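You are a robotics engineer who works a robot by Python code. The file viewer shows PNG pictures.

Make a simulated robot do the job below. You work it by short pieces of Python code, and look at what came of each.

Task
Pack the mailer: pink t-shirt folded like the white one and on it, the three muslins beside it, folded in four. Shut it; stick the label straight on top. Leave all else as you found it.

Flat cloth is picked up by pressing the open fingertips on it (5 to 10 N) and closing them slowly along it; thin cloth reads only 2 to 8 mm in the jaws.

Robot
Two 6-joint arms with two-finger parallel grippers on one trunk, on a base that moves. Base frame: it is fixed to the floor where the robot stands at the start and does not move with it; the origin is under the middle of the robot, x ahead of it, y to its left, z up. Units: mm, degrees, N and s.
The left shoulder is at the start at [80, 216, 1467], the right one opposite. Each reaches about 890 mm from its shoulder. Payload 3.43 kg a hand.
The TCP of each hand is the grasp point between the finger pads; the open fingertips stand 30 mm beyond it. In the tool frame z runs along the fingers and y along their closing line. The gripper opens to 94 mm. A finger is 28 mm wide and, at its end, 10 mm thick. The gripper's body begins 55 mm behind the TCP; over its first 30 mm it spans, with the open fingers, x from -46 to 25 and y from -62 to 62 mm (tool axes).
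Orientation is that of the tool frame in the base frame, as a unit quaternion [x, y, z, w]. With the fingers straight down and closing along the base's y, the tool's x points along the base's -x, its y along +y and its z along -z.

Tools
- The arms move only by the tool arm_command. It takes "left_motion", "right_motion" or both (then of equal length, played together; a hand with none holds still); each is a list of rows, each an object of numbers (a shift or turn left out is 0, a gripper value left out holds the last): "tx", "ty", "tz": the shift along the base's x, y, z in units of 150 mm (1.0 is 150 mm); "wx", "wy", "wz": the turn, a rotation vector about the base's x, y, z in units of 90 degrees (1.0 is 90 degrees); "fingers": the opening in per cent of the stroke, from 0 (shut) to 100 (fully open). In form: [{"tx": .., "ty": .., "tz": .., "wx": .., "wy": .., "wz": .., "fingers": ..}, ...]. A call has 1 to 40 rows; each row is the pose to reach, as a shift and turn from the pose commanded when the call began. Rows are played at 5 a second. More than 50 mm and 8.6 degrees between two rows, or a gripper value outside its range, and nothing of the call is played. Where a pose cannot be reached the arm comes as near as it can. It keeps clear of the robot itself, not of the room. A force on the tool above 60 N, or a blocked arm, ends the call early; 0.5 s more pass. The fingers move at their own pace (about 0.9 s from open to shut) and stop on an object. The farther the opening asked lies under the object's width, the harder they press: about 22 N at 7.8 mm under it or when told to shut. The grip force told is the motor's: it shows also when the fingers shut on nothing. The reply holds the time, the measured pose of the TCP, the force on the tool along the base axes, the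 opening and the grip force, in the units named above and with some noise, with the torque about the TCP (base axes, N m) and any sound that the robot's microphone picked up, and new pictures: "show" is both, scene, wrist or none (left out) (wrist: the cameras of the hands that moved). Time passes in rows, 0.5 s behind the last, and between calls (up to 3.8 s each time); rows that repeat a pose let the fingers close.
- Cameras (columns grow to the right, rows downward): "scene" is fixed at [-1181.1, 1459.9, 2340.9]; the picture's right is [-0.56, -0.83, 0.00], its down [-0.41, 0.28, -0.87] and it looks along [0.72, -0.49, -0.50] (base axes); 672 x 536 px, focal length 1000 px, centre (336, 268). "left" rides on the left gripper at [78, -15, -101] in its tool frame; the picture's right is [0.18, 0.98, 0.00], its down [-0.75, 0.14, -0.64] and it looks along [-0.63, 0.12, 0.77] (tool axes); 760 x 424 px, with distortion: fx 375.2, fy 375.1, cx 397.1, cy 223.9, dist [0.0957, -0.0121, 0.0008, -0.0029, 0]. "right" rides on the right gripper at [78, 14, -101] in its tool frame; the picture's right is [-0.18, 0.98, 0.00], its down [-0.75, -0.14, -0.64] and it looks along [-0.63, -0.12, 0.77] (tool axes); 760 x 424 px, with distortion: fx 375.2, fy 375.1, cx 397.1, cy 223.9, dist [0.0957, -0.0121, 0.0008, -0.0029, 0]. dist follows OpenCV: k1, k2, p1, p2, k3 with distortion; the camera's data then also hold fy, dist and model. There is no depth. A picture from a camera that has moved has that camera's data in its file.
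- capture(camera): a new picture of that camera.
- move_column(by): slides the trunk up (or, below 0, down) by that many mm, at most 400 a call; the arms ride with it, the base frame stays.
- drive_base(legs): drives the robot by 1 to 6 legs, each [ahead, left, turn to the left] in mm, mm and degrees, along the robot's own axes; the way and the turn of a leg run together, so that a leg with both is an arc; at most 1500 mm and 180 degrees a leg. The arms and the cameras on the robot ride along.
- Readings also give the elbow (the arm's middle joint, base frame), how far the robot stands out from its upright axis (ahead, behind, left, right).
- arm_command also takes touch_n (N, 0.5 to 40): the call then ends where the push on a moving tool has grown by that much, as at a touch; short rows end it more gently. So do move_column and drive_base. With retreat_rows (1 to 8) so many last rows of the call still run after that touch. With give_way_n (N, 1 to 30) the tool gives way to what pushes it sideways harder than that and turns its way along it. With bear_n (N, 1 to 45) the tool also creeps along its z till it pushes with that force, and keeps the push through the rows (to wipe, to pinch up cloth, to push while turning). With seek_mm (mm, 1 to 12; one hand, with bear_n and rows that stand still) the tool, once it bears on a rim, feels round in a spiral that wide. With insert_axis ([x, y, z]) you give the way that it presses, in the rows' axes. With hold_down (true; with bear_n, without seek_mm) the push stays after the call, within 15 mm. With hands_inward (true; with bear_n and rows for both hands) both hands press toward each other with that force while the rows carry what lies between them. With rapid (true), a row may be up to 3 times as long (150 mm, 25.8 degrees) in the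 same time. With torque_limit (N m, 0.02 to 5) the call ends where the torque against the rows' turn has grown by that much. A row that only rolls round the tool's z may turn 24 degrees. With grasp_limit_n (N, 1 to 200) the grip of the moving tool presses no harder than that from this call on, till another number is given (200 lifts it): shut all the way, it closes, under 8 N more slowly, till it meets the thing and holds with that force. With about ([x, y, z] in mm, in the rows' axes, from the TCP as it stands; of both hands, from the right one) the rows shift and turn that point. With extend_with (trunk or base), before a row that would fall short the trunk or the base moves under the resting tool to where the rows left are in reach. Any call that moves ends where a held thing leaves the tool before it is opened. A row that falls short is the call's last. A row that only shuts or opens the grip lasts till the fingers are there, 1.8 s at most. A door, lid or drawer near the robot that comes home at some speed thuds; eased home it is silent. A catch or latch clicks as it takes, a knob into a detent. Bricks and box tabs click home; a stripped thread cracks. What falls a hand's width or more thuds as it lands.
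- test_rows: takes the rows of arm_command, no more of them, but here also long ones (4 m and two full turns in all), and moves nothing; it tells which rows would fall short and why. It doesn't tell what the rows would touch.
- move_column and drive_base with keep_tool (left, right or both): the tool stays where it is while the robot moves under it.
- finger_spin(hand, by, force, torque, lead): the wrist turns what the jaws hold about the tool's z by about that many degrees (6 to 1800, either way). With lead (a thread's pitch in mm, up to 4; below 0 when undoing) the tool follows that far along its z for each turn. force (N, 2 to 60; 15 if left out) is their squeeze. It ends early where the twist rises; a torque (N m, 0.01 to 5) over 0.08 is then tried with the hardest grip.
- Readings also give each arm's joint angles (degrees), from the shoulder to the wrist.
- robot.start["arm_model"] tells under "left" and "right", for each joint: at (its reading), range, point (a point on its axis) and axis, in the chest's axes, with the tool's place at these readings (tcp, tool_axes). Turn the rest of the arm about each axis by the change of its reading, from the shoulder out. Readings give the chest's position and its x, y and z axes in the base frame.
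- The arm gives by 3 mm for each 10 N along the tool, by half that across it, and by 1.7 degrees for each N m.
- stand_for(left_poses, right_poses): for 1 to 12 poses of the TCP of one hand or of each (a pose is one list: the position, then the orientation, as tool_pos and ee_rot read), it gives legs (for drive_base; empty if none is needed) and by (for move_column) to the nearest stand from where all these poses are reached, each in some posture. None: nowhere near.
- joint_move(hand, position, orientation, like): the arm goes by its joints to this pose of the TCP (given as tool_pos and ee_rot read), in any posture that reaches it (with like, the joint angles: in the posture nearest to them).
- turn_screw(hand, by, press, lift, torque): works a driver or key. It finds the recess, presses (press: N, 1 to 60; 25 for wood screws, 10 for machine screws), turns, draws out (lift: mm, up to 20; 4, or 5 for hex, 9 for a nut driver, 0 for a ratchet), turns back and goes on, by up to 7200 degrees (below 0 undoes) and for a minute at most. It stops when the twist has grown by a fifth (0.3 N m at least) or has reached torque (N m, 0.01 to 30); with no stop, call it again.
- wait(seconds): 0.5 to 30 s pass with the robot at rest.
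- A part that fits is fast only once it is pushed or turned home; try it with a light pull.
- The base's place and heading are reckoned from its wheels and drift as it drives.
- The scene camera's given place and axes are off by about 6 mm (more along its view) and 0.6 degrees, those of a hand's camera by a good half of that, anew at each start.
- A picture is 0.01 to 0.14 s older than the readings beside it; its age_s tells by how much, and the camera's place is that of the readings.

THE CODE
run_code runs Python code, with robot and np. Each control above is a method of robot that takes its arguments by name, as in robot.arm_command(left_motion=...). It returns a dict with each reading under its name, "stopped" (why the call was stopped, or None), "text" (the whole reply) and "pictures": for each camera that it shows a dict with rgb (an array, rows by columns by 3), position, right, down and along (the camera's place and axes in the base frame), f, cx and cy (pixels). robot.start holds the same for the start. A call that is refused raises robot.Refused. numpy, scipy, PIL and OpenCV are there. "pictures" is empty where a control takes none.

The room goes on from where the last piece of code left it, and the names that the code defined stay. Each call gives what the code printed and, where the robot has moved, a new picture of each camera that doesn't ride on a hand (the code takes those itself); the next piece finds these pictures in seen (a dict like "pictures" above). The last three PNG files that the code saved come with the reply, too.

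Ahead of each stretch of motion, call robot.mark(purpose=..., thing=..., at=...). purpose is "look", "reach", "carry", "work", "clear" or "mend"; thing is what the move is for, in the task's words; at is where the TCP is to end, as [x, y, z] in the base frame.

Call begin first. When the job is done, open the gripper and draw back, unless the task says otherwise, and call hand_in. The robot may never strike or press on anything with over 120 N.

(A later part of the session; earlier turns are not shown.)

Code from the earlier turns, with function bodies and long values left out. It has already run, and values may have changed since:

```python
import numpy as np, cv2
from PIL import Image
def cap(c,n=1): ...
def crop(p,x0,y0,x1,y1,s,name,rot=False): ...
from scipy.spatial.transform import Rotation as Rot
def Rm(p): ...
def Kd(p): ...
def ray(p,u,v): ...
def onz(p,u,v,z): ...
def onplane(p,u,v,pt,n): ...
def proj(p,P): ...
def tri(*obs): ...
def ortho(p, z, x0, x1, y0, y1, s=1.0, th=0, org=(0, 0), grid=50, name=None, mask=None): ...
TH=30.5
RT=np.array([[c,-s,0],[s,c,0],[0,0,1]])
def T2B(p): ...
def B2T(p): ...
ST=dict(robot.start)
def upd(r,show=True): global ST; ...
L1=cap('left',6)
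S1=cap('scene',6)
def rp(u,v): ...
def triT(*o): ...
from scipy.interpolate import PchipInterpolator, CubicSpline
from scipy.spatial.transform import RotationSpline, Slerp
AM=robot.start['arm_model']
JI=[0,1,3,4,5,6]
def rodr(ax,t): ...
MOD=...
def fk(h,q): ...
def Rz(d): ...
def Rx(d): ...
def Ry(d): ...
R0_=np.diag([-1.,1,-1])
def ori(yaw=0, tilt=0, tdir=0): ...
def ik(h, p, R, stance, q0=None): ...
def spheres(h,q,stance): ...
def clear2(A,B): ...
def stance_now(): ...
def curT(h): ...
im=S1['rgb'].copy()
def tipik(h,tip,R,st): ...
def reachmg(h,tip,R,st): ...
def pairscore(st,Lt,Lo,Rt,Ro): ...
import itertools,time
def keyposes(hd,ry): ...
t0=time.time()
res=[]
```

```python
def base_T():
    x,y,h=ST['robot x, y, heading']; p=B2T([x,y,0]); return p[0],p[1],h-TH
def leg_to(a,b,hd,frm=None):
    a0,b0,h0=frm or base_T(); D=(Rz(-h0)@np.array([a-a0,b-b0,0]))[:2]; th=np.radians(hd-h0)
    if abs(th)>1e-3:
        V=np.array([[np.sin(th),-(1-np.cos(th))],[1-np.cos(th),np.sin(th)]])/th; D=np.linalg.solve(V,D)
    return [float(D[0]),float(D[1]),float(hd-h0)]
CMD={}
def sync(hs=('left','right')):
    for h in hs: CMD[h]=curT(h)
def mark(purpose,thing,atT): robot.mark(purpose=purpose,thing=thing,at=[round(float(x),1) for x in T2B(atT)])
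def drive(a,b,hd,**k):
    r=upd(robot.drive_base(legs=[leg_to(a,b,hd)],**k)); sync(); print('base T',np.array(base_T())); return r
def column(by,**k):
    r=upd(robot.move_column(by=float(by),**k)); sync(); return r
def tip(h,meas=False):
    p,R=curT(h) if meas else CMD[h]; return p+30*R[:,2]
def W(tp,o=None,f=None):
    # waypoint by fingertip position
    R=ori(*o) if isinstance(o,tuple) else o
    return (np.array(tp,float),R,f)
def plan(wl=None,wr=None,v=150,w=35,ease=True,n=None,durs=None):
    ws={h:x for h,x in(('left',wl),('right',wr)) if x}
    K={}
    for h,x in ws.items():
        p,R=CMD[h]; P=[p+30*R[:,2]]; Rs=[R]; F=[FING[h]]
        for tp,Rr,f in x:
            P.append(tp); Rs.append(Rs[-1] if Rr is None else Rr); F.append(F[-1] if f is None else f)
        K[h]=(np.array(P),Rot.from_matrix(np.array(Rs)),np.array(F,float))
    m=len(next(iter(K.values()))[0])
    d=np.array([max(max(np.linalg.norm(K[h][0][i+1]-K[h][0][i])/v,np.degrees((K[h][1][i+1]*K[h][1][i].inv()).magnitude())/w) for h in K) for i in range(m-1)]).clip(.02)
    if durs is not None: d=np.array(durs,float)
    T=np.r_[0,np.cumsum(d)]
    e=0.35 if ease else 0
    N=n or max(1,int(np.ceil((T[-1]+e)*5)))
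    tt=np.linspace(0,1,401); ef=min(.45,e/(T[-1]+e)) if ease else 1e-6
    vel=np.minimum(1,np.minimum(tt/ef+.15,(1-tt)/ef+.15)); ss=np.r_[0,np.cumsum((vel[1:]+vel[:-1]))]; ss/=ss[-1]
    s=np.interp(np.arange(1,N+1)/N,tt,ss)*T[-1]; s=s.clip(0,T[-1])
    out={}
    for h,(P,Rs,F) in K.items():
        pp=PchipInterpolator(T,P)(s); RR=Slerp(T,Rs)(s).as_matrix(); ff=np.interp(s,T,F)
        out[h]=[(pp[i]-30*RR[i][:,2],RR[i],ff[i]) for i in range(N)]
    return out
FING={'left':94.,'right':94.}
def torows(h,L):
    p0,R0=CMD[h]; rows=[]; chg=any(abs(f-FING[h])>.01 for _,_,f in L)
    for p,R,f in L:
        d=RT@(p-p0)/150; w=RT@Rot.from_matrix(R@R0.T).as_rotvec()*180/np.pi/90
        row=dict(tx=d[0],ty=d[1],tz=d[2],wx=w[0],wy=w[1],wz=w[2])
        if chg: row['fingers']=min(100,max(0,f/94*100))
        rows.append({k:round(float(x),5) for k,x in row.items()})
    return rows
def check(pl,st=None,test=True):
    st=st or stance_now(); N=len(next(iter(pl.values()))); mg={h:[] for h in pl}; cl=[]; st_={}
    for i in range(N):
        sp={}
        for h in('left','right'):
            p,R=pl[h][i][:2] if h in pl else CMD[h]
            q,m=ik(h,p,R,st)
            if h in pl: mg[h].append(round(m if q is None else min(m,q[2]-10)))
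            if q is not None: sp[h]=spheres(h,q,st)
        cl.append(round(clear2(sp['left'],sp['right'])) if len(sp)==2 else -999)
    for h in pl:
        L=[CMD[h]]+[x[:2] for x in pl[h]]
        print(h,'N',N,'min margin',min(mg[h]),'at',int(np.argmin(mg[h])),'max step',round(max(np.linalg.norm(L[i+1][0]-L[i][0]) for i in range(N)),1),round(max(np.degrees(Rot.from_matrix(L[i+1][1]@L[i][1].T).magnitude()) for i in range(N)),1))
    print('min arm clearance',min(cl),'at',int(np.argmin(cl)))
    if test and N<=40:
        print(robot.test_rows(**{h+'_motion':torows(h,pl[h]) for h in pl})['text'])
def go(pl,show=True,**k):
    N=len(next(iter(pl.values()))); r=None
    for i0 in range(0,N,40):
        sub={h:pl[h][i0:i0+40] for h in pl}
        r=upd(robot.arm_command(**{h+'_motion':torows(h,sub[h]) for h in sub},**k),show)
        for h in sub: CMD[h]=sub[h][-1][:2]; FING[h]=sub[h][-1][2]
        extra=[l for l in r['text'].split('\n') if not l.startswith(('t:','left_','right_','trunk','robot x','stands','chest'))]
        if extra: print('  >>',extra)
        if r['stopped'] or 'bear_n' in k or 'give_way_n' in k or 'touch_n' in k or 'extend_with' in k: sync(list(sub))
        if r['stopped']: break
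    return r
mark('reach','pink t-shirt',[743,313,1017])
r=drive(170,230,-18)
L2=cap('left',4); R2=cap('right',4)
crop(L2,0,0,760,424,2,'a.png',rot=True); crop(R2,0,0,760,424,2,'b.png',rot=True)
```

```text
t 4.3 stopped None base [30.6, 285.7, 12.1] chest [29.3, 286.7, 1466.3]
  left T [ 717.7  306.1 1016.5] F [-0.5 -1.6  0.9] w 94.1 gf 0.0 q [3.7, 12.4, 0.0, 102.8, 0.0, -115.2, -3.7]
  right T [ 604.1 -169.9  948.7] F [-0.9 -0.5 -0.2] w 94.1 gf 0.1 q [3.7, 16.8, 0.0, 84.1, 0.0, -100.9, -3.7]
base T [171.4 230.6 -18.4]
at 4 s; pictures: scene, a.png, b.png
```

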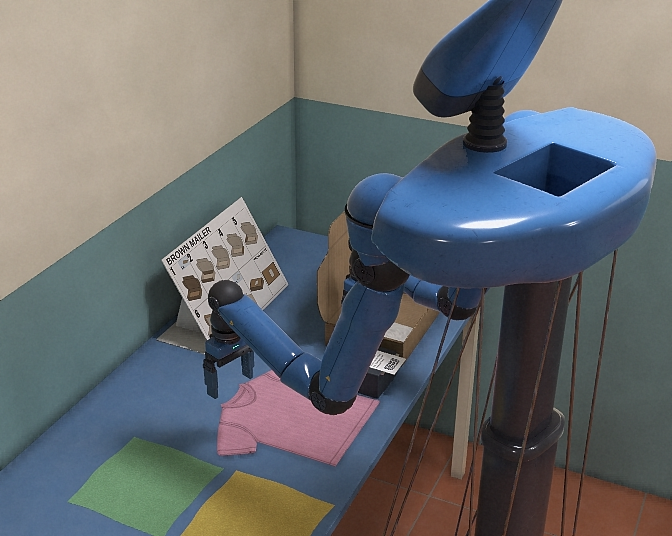

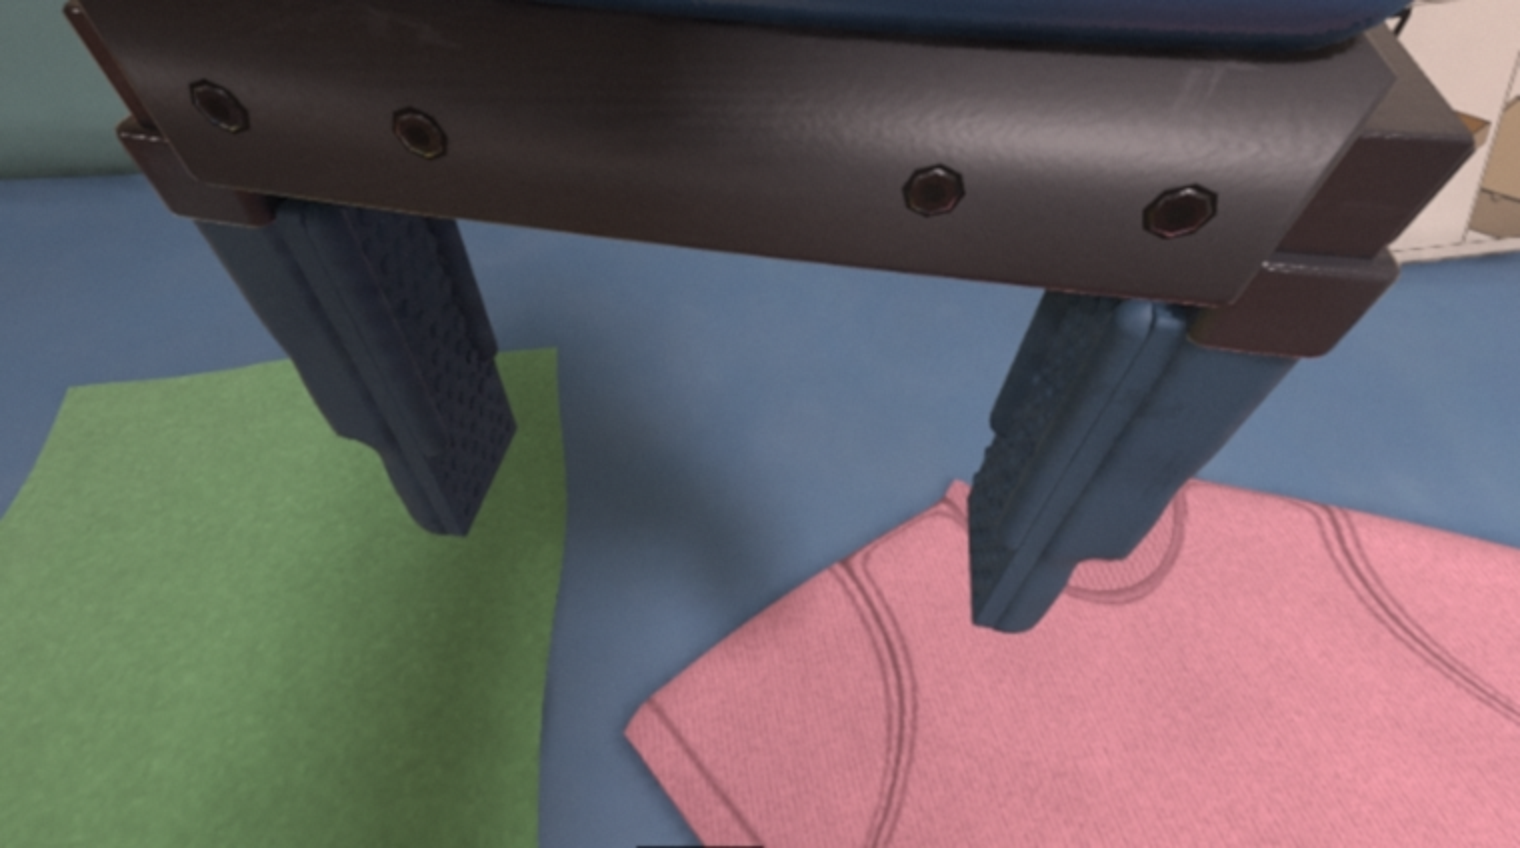

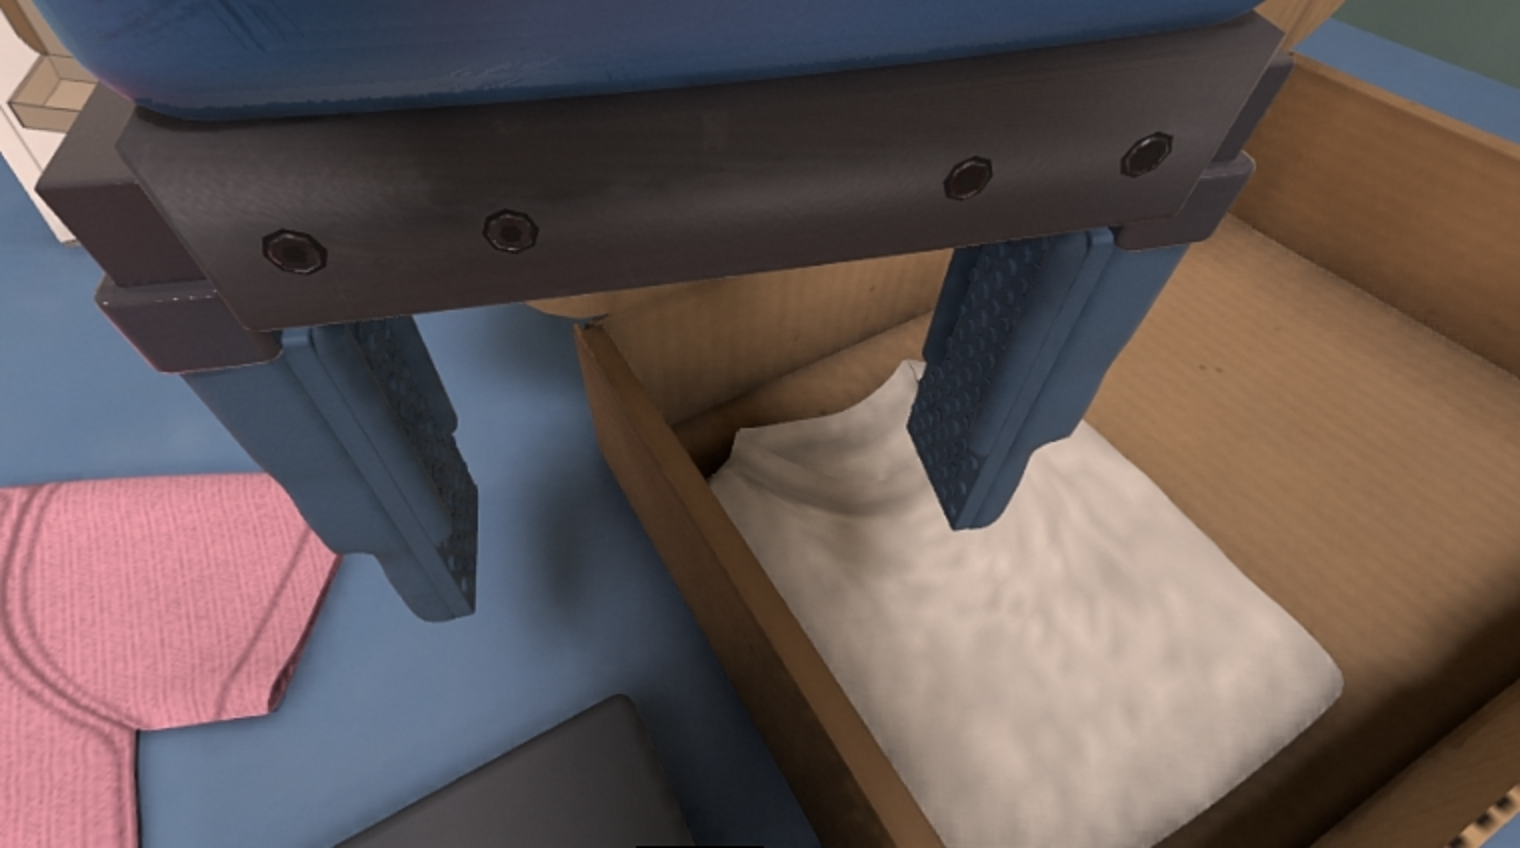

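```python
def rot2(p,name): crop(p,0,0,760,424,2,name,rot=True)
print('sleeve tip',B2T(onz(L2,*rp(626,733),801)),'green',B2T(onz(L2,*rp(556,348),798)),'R armpit',B2T(onz(R2,*rp(136,730),800)))
pl=plan([W([735,318,965],(8,0,0),60),W([742,314,935],(29,0,0),32)],[W([545,20,935],(35,0,0),60),W([503,248,935],(90,0,0),32)],v=200,w=38)
check(pl)
```

```text
sleeve tip [735.8 343.2 801. ] green [955.2 374.1 798. ] R armpit [689.4 -12.2 800. ]
left N 17 min margin 0 at 0 max step 4.3 3.4
right N 17 min margin 7 at 6 max step 30.2 6.9
min arm clearance 35 at 16
every row is in reach
at 4 s; pictures: scene
```

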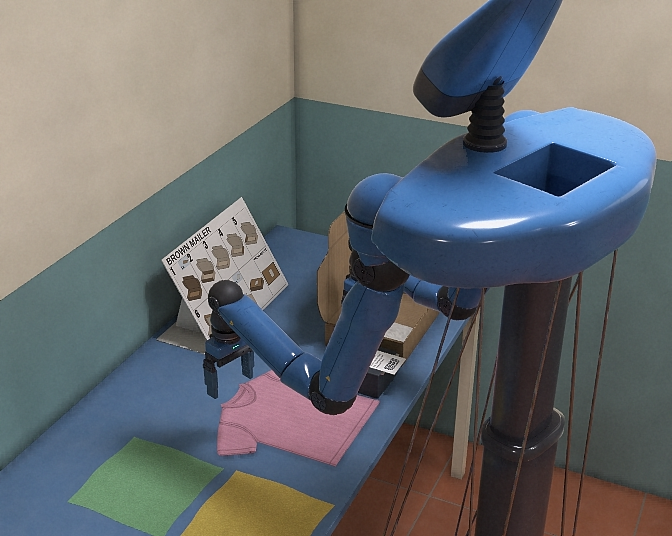

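```python
def finger_marks(h,p,R,wid,z=None):
    out=[]
    for sg in(1,-1):
        c=[p+R@np.array([x,sg*y,30]) for x,y in[(-14,wid/2),(14,wid/2),(14,wid/2+10),(-14,wid/2+10)]]
        c=np.array(c)
        if z is not None: c[:,2]=z
        out.append(c)
    return out
def aimview(pic,polys,name,s=2):
    im=cv2.resize(pic['rgb'],None,fx=s,fy=s,interpolation=cv2.INTER_CUBIC)
    for c in polys:
        uv=(proj(pic,[T2B(x) for x in c])+.5)*s-.5
        cv2.polylines(im,[np.round(uv).astype(np.int32)],True,(0,255,0),1,cv2.LINE_AA)
    if 'dist' in pic: im=im[::-1,::-1]
    Image.fromarray(np.ascontiguousarray(im)).save(name)
mark('reach','pink t-shirt',[742,314,827])
go(pl)
column(-81)
L3=cap('left',3); R3=cap('right',3)
aimview(L3,finger_marks('left',*CMD['left'],32,800),'a.png'); aimview(R3,finger_marks('right',*CMD['right'],32,800),'b.png')
```

```text
t 8.1 stopped None base [30.5, 285.5, 12.1] chest [28.8, 284.9, 1466.4]
  left T [740.6 313.  965.4] F [ 0.7  0.2 -0.9] w 33.2 gf 0.1 q [5.5, 13.9, 0.0, 91.2, 0.1, -105.3, 41.8]
  right T [502.1 247.7 965. ] F [ 0.1 -0.5  0. ] w 33.2 gf 0.0 q [-55.5, 8.9, 0.0, 97.8, 0.1, -106.7, -52.7]
  >> ["left joints allow a turn about the tool's z of: [210.0, -130.0]", "right joints allow a turn about the tool's z of: [120.0, -120.0]"]
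t 9.6 stopped None base [30.5, 285.5, 12.1] chest [28.7, 284.8, 1385.7]
  left T [741.  313.  885.4] F [ 1.7 -0.7 -0.5] w 33.2 gf 0.1 q [5.6, 14.0, 0.0, 91.2, 0.1, -105.4, 41.7]
  right T [502.4 247.4 884.5] F [ 0.6  0.8 -1.5] w 33.2 gf 0.0 q [-55.5, 9.0, 0.0, 97.8, 0.1, -106.8, -52.7]
at 10 s; pictures: scene, a.png, b.png
```

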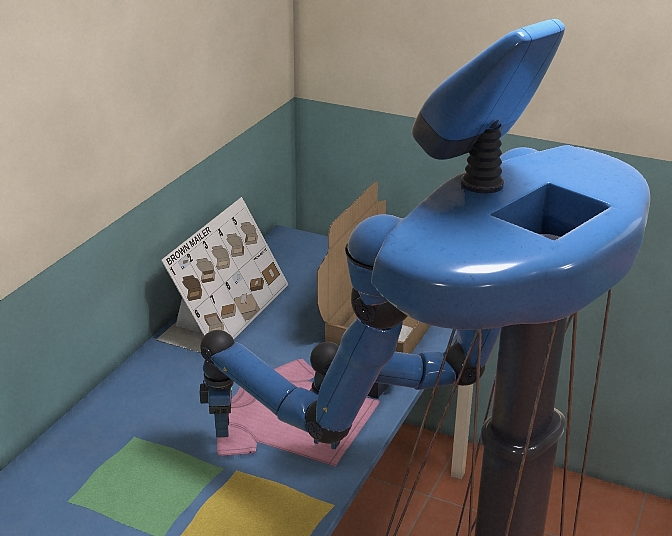

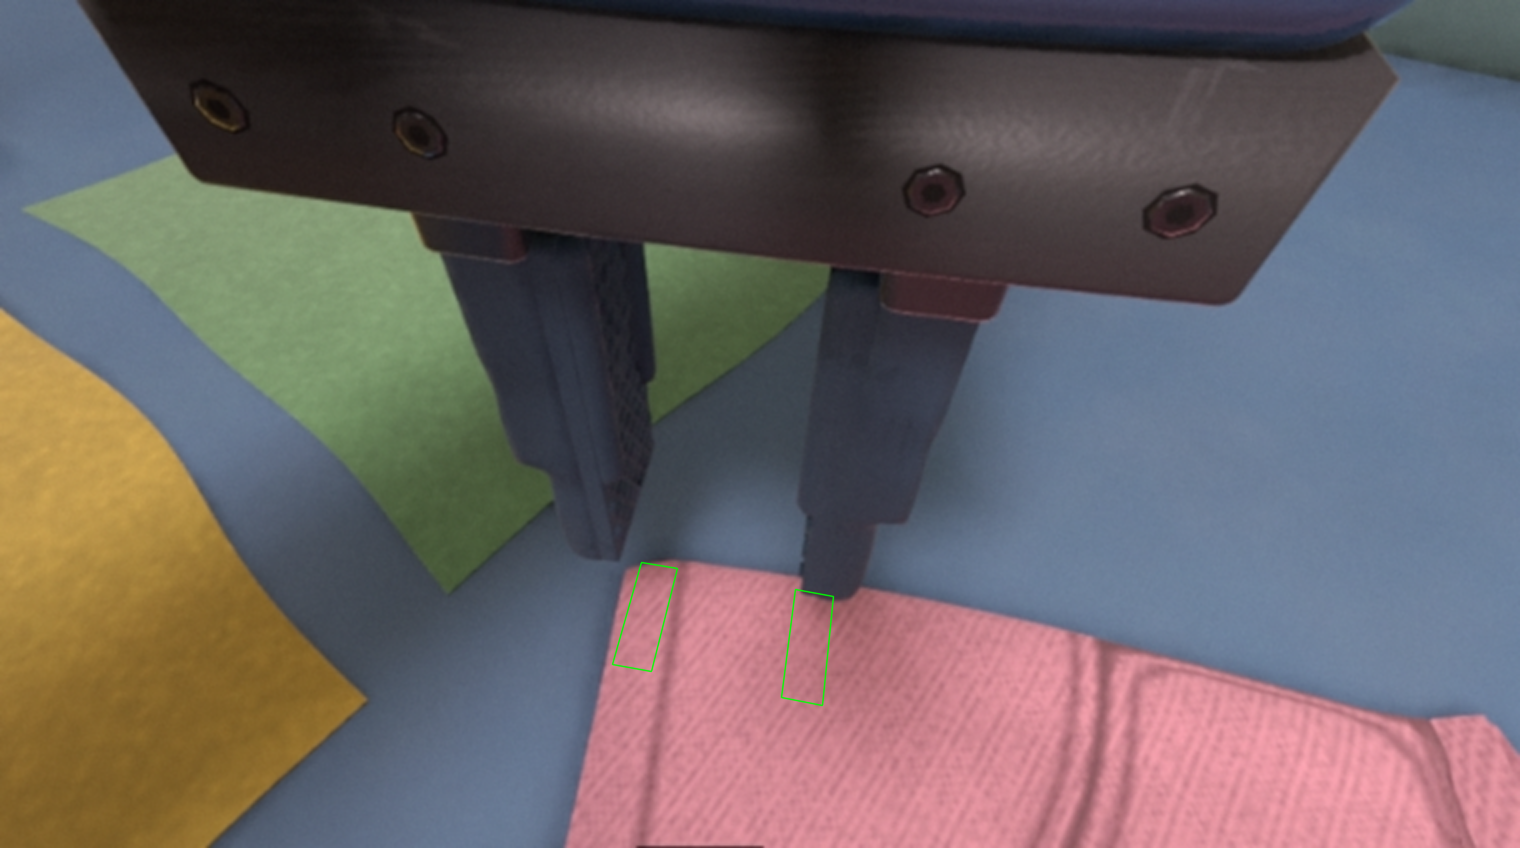

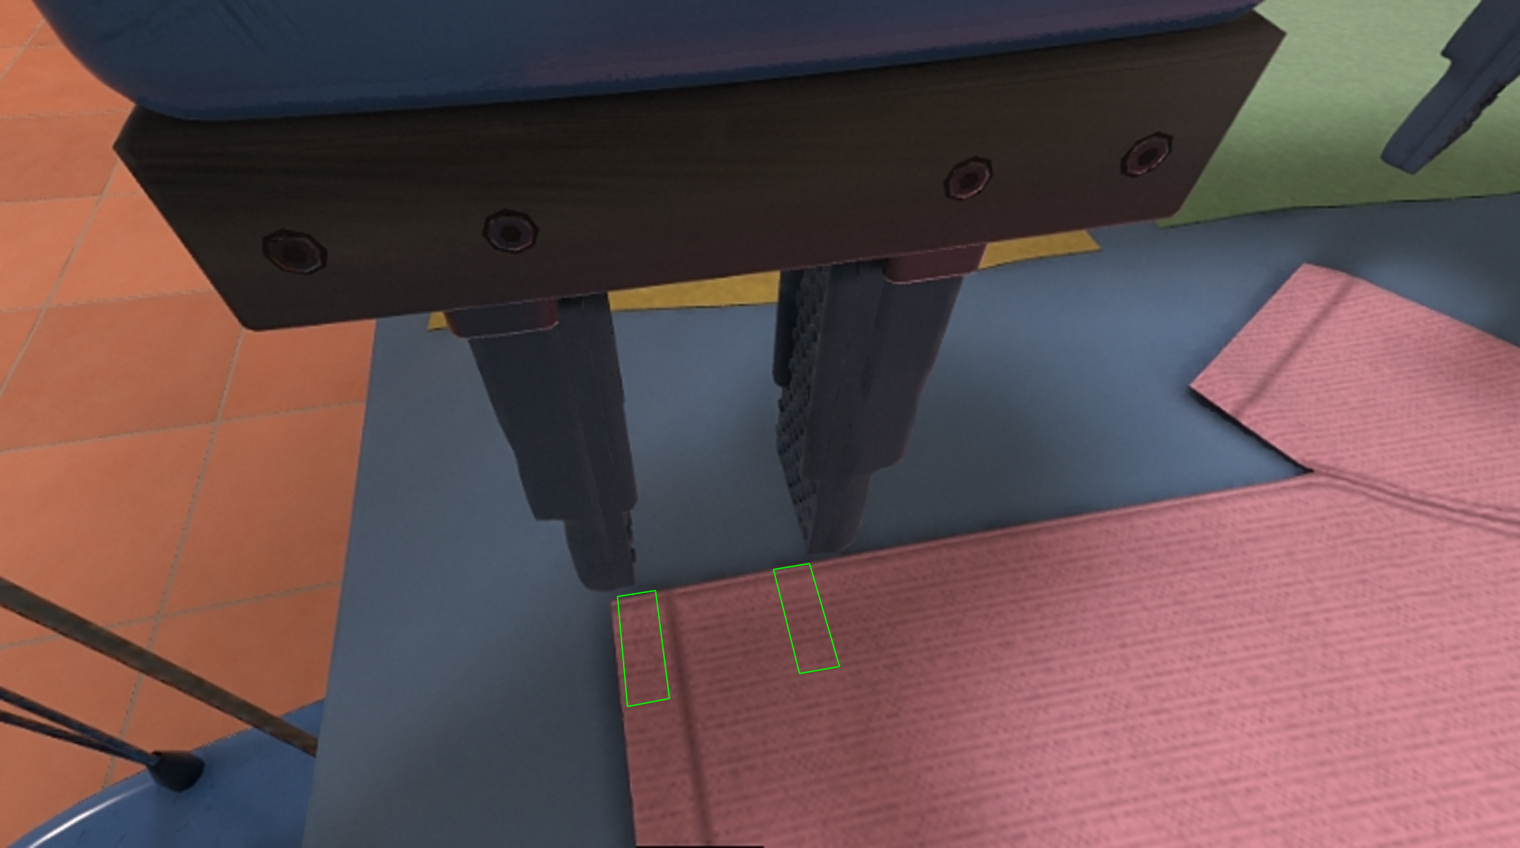

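```python
print(triT((L3,*rp(367,700)),(R3,*rp(1099,248))), triT((L3,*rp(450,593)),(R3,*rp(1157,226))), triT((L3,*rp(627,570)),(R3,*rp(1305,264))))
print(triT((L3,*rp(367,700)),(L1,*rp(551,386))), triT((L3,*rp(450,593)),(L1,*rp(556,347))))
def hold(hs,fs):
    return {h:[(CMD[h][0],CMD[h][1],(FING[h] if f is None else f)) for f in fs] for h in hs}
pl=plan([W([742,313,807])],[W([503,249,807])],v=90)
r=go(pl)
```

```text
(array([673.1, 373.1, 794.4]), [1.6, 1.6]) (array([702.6, 382.3, 792.5]), [2.2, 2.2]) (array([737.1, 348.1, 795.3]), [2.0, 2.0])
(array([674. , 368.6, 800.2]), [0.4, 0.4]) (array([702.5, 375.1, 801.3]), [0.4, 0.4])
t 11.5 stopped None base [30.5, 285.5, 12.1] chest [28.8, 284.9, 1385.7]
  left T [742.2 313.1 836. ] F [ 1.3 -0.3 -0.7] w 32.2 gf 0.1 q [5.5, 13.5, 0.0, 83.0, -0.1, -96.5, 41.8]
  right T [502.8 248.7 836.9] F [ 0.3  0.7 -0.6] w 31.1 gf 0.1 q [-55.6, 8.4, 0.0, 89.9, 0.1, -98.4, -52.6]
  >> ["left joints allow a turn about the tool's z of: [210.0, -130.0]", "right joints allow a turn about the tool's z of: [220.0, -120.0]"]
at 12 s; pictures: scene
```

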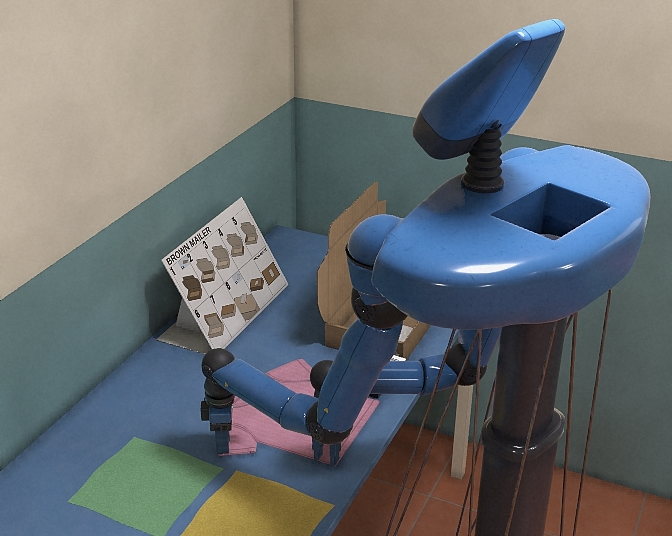

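```python
def pinch(hs,N=7,wait=6,steps=8):
    pl={h:[(CMD[h][0],CMD[h][1],f) for f in [FING[h]]*wait+list(np.linspace(FING[h],0,steps+1)[1:])+[0,0]] for h in hs}
    return go(pl,bear_n=N)
r=pinch(['left','right'],wait=8)
print(r['text'])
La=cap('left',2); Ra=cap('right',2); rot2(La,'a.png'); rot2(Ra,'b.png')
```

```text
t 17.1 stopped None base [30.5, 285.5, 12.1] chest [27.2, 284.0, 1385.7]
  left T [741.9 313.2 833. ] F [ 1.  -0.4  7.6] w 4.2 gf 22.2 q [5.6, 13.7, 0.0, 82.1, 0.0, -95.9, 41.6]
  right T [502.1 248.9 832.9] F [-1.4  0.4  6.1] w 3.8 gf 22.3 q [-55.5, 8.3, 0.0, 89.2, 0.2, -97.4, -52.7]
  >> ["left joints allow a turn about the tool's z of: [210.0, -130.0]", "right joints allow a turn about the tool's z of: [220.0, -120.0]"]
t: 17.1
left_tool_pos: [480.3, 646.4, 833.0]
left_ee_rot: [-0.495, 0.869, 0.0, -0.001]
left_force: [1.1, 0.2, 7.6]
left_mean force: [1.29, 0.62, 6.48]
left_moment: [-0.02, 0.61, 0.05]
left_grip_width: 4.2
left_grip_force: 22.2
left_joint angles: [5.6, 13.7, 0.0, 82.1, 0.0, -95.9, 41.6]
left_elbow: [177.0, 549.0, 1043.0]
right_tool_pos: [306.3, 469.3, 832.9]
right_ee_rot: [0.868, -0.497, -0.002, -0.002]
right_force: [-1.4, -0.4, 6.1]
right_mean force: [-0.51, -0.89, 6.39]
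right_moment: [-0.08, -0.13, 0.08]
right_grip_width: 3.8
right_grip_force: 22.3
right_joint angles: [-55.5, 8.3, 0.0, 89.2, 0.2, -97.4, -52.7]
right_elbow: [186.0, 173.0, 1033.0]
left joints allow a turn about the tool's z of: [210.0, -130.0]
right joints allow a turn about the tool's z of: [220.0, -120.0]
trunk travel left (down, up): [-717.0, 123.0]
robot x, y, heading: [30.5, 285.5, 12.1]
stands out: [570.0, 370.0, 350.0, 350.0]
chest position: [27.2, 284.0, 1385.7]
chest axes: [[0.9775, 0.2109, 0.0012], [-0.2109, 0.9775, 0.0003], [-0.0011, -0.0006, 1.0]]
at 17 s; pictures: scene, a.png, b.png
```

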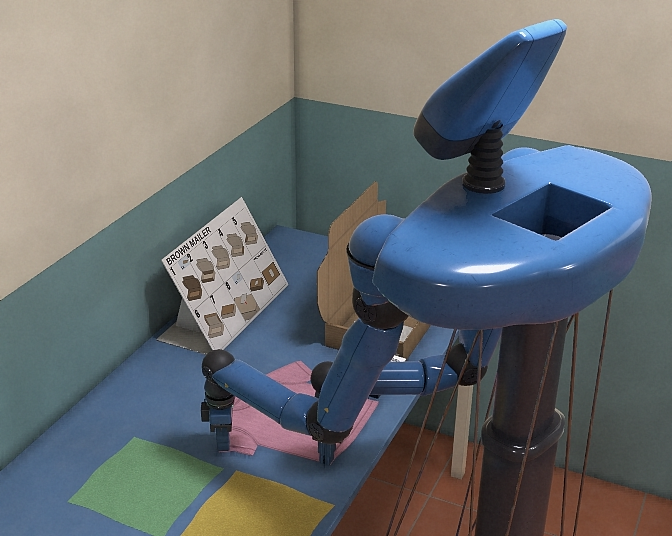

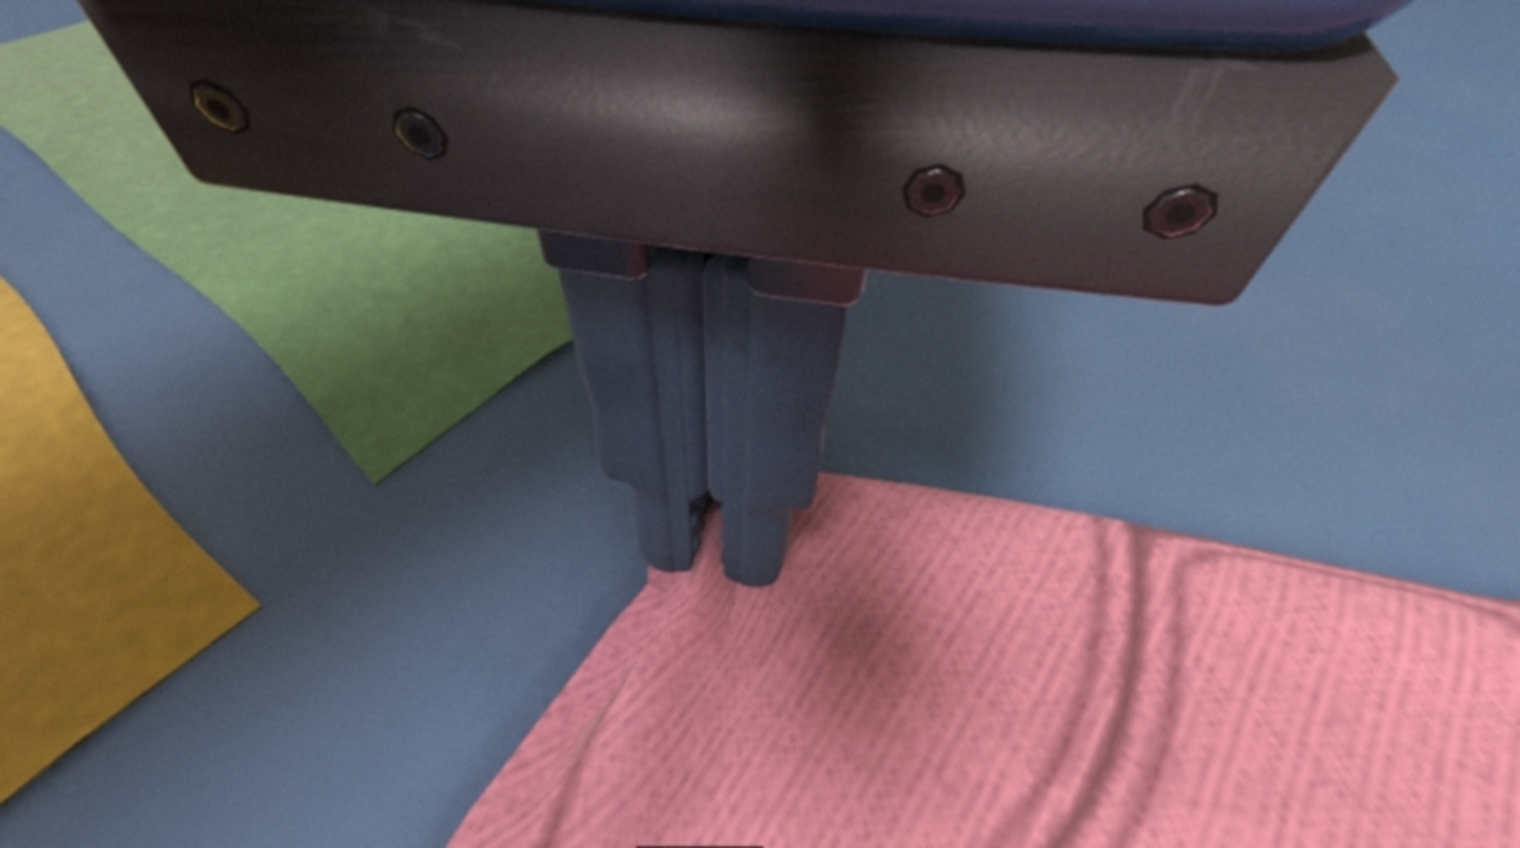

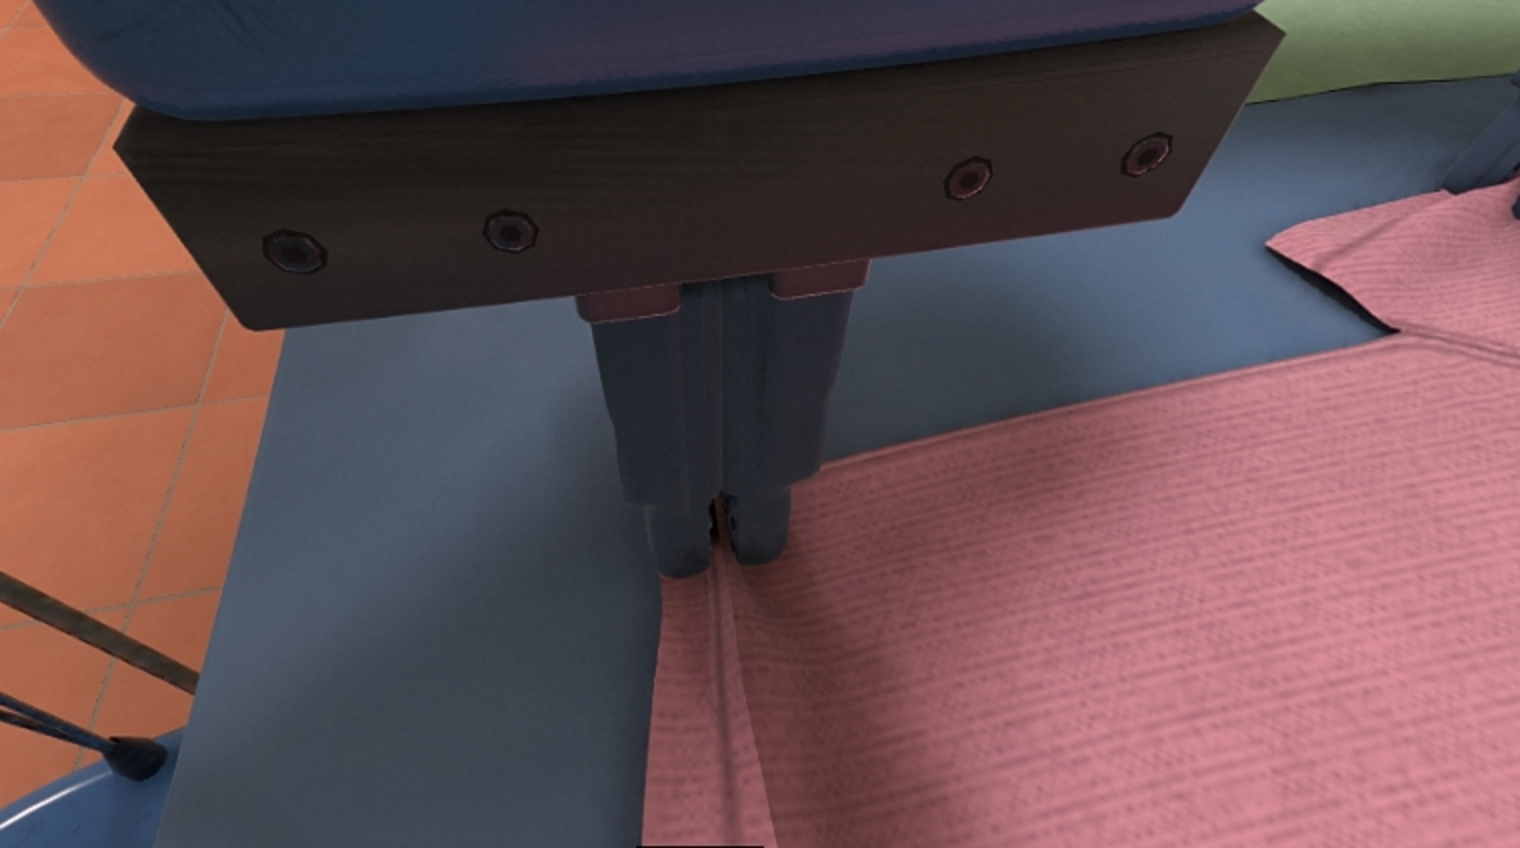

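```python
ZT=801
def mk(lt,lo,rt,ro): return W(lt,lo),W(rt,ro)
def plan2(L,**k): return plan([x[0] for x in L],[x[1] for x in L],**k)
def dist(pl): return np.array([np.linalg.norm((a[0]+30*a[1][:,2])-(b[0]+30*b[1][:,2])) for a,b in zip(pl['left'],pl['right'])])
L=[mk([742,308,860],(29,0,-38),[503,245,860],(90,0,37)),
   mk([748,302,1000],(29,22,-38),[507,264,985],(90,27,37)),
   mk([758,316,1130],(29,47,-38),[515,313,1098],(90,56,37)),
   mk([765,333,1215],(29,62,-38),[523,350,1170],(90,74,37))]
pl=plan2(L,v=140,w=30); check(pl); print(dist(pl))
```

```text
left N 17 min margin 4 at 6 max step 26.7 4.9
right N 17 min margin 7 at 2 max step 25.8 5.7
min arm clearance 27 at 16
right hand would fall short: row 8, 11, 12, 13, 14, 15, 16, 17 (row 8: the arm would meet the robot's body; short by 14.0 mm and 3.0 degrees; no clear posture reaches the last pose from here; it does with the base -71.0 mm ahead and 71.0 to the left; it does with the tool turned by [0.0, 5.0, 14.0] degrees about the base axes; with extend_with the robot looks for a place from which the rows are in reach)
[248.1 247.7 247.  246.2 245.6 245.  244.7 244.4 244.3 244.2 244.3 244.6
 245.1 245.6 246.  246.5 246.7]
at 17 s; pictures: scene
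```

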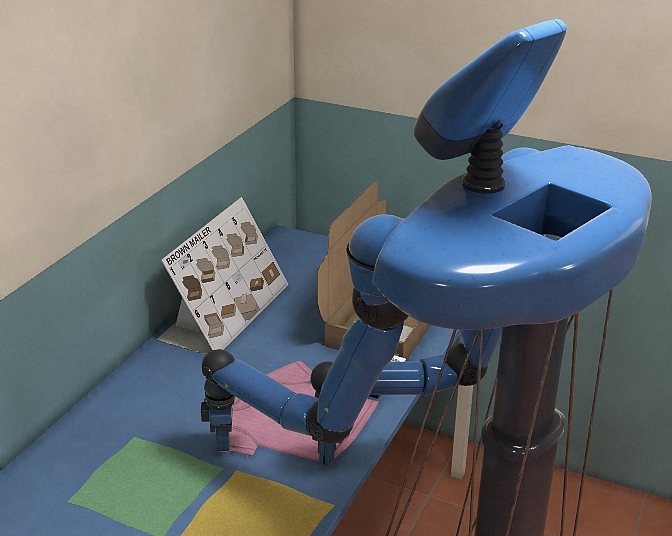

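```python
def qs(pl,h,step=2):
    for i in range(0,len(pl[h]),step): print(i+1,ik(h,*pl[h][i][:2],stance_now())[0])
qs(pl,'right')
def short(pl): return robot.test_rows(**{h+'_motion':torows(h,pl[h]) for h in pl})['text']
for td,t2,t3,t4,ry in [(50,27,56,74,90),(60,27,56,74,90),(70,27,56,74,90),(60,35,65,85,90),(60,35,65,85,70),(80,35,65,85,90)]:
    L=[mk([742,308,860],(29,0,-38),[503,245,860],(90,0,37)),
       mk([748,302,1000],(29,22,-38),[507,264,985],((90+ry)/2,t2,td)),
       mk([758,316,1130],(29,47,-38),[515,313,1098],(ry,t3,td)),
       mk([765,333,1215],(29,62,-38),[523,350,1170],(ry,t4,td))]
    pl=plan2(L,v=140,w=30); print(td,t2,t3,t4,ry); check(pl,test=False); print(short(pl)[:200])
```

```text
1 [-55.3   8.4  91.3   0.2 -99.5 -53. ]
3 [ -55.     8.7  100.     0.  -107.6  -53.4]
5 [ -55.4    5.   113.    -0.  -106.6  -53. ]
7 [ -56.5    2.4  123.    -0.4 -103.8  -52.1]
9 [-58.2   0.3 130.9  -1.5 -98.7 -50.9]
11 [-61.2  -1.2 136.1  -4.  -91.  -48.9]
13 [-64.8  -2.  138.9  -7.8 -81.9 -46.5]
15 [-68.1  -1.7 139.7 -12.2 -72.4 -44.1]
17 [-70.2  -0.9 139.  -15.7 -65.5 -42.2]
50 27 56 74 90
left N 17 min margin 4 at 6 max step 26.7 4.9
right N 17 min margin 7 at 2 max step 25.8 5.7
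min arm clearance 32 at 0
every row is in reach
60 27 56 74 90
left N 17 min margin 4 at 6 max step 26.7 4.9
right N 17 min margin 7 at 2 max step 25.8 5.7
min arm clearance 32 at 0
every row is in reach
70 27 56 74 90
left N 17 min margin 4 at 6 max step 26.7 4.9
right N 17 min margin 7 at 2 max step 25.8 5.7
min arm clearance 32 at 0
every row is in reach
60 35 65 85 90
left N 18 min margin 4 at 7 max step 25.9 4.8
right N 18 min margin 7 at 2 max step 25.8 5.8
min arm clearance 32 at 0
every row is in reach
60 35 65 85 70
left N 19 min margin 4 at 7 max step 25.1 4.5
right N 19 min margin 7 at 2 max step 25.1 5.7
min arm clearance 32 at 0
every row is in reach
80 35 65 85 90
left N 18 min margin 4 at 7 max step 25.9 4.8
right N 18 min margin 7 at 2 max step 25.8 5.8
min arm clearance 32 at 0
every row is in reach
at 17 s; pictures: scene
```

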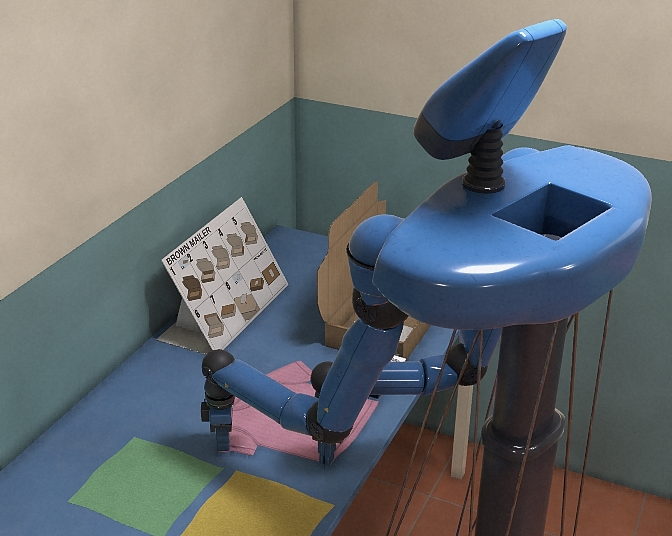

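```python
L=[mk([742,308,860],(29,0,-38),[503,245,860],(90,0,65)),
   mk([748,302,1000],(29,22,-38),[507,264,985],(90,27,65)),
   mk([758,316,1130],(29,47,-38),[515,313,1098],(90,56,65)),
   mk([765,333,1215],(29,62,-38),[523,350,1170],(90,74,65))]
pl=plan2(L,v=130,w=30); check(pl)
mark('work','pink t-shirt',pl['left'][-1][0])
r=go(pl)
La=cap('left',2); Ra=cap('right',2); rot2(La,'a.png'); rot2(Ra,'b.png'); Sa=cap('scene',4); crop(Sa,150,170,420,500,4,'c.png')
```

```text
left N 18 min margin 4 at 7 max step 24.8 4.7
right N 18 min margin 7 at 2 max step 24.2 5.5
min arm clearance 32 at 0
every row is in reach
t 21.3 stopped None base [30.5, 285.5, 12.1] chest [28.9, 284.9, 1385.7]
  left T [ 744.4  348.9 1224.7] F [ 1.1 -0.4 -0.3] w 3.8 gf 21.7 q [28.0, 15.1, 0.0, 141.1, 41.5, -100.9, 49.6]
  right T [ 511.9  323.3 1174.7] F [ 1.5 -1.  -3.1] w 3.8 gf 21.8 q [-48.1, 1.5, 0.0, 135.7, 36.0, -70.9, -49.7]
  >> ["left joints allow a turn about the tool's z of: [220.0, -120.0]", "right joints allow a turn about the tool's z of: [220.0, -120.0]"]
at 23 s; pictures: scene, a.png, b.png, c.png
```

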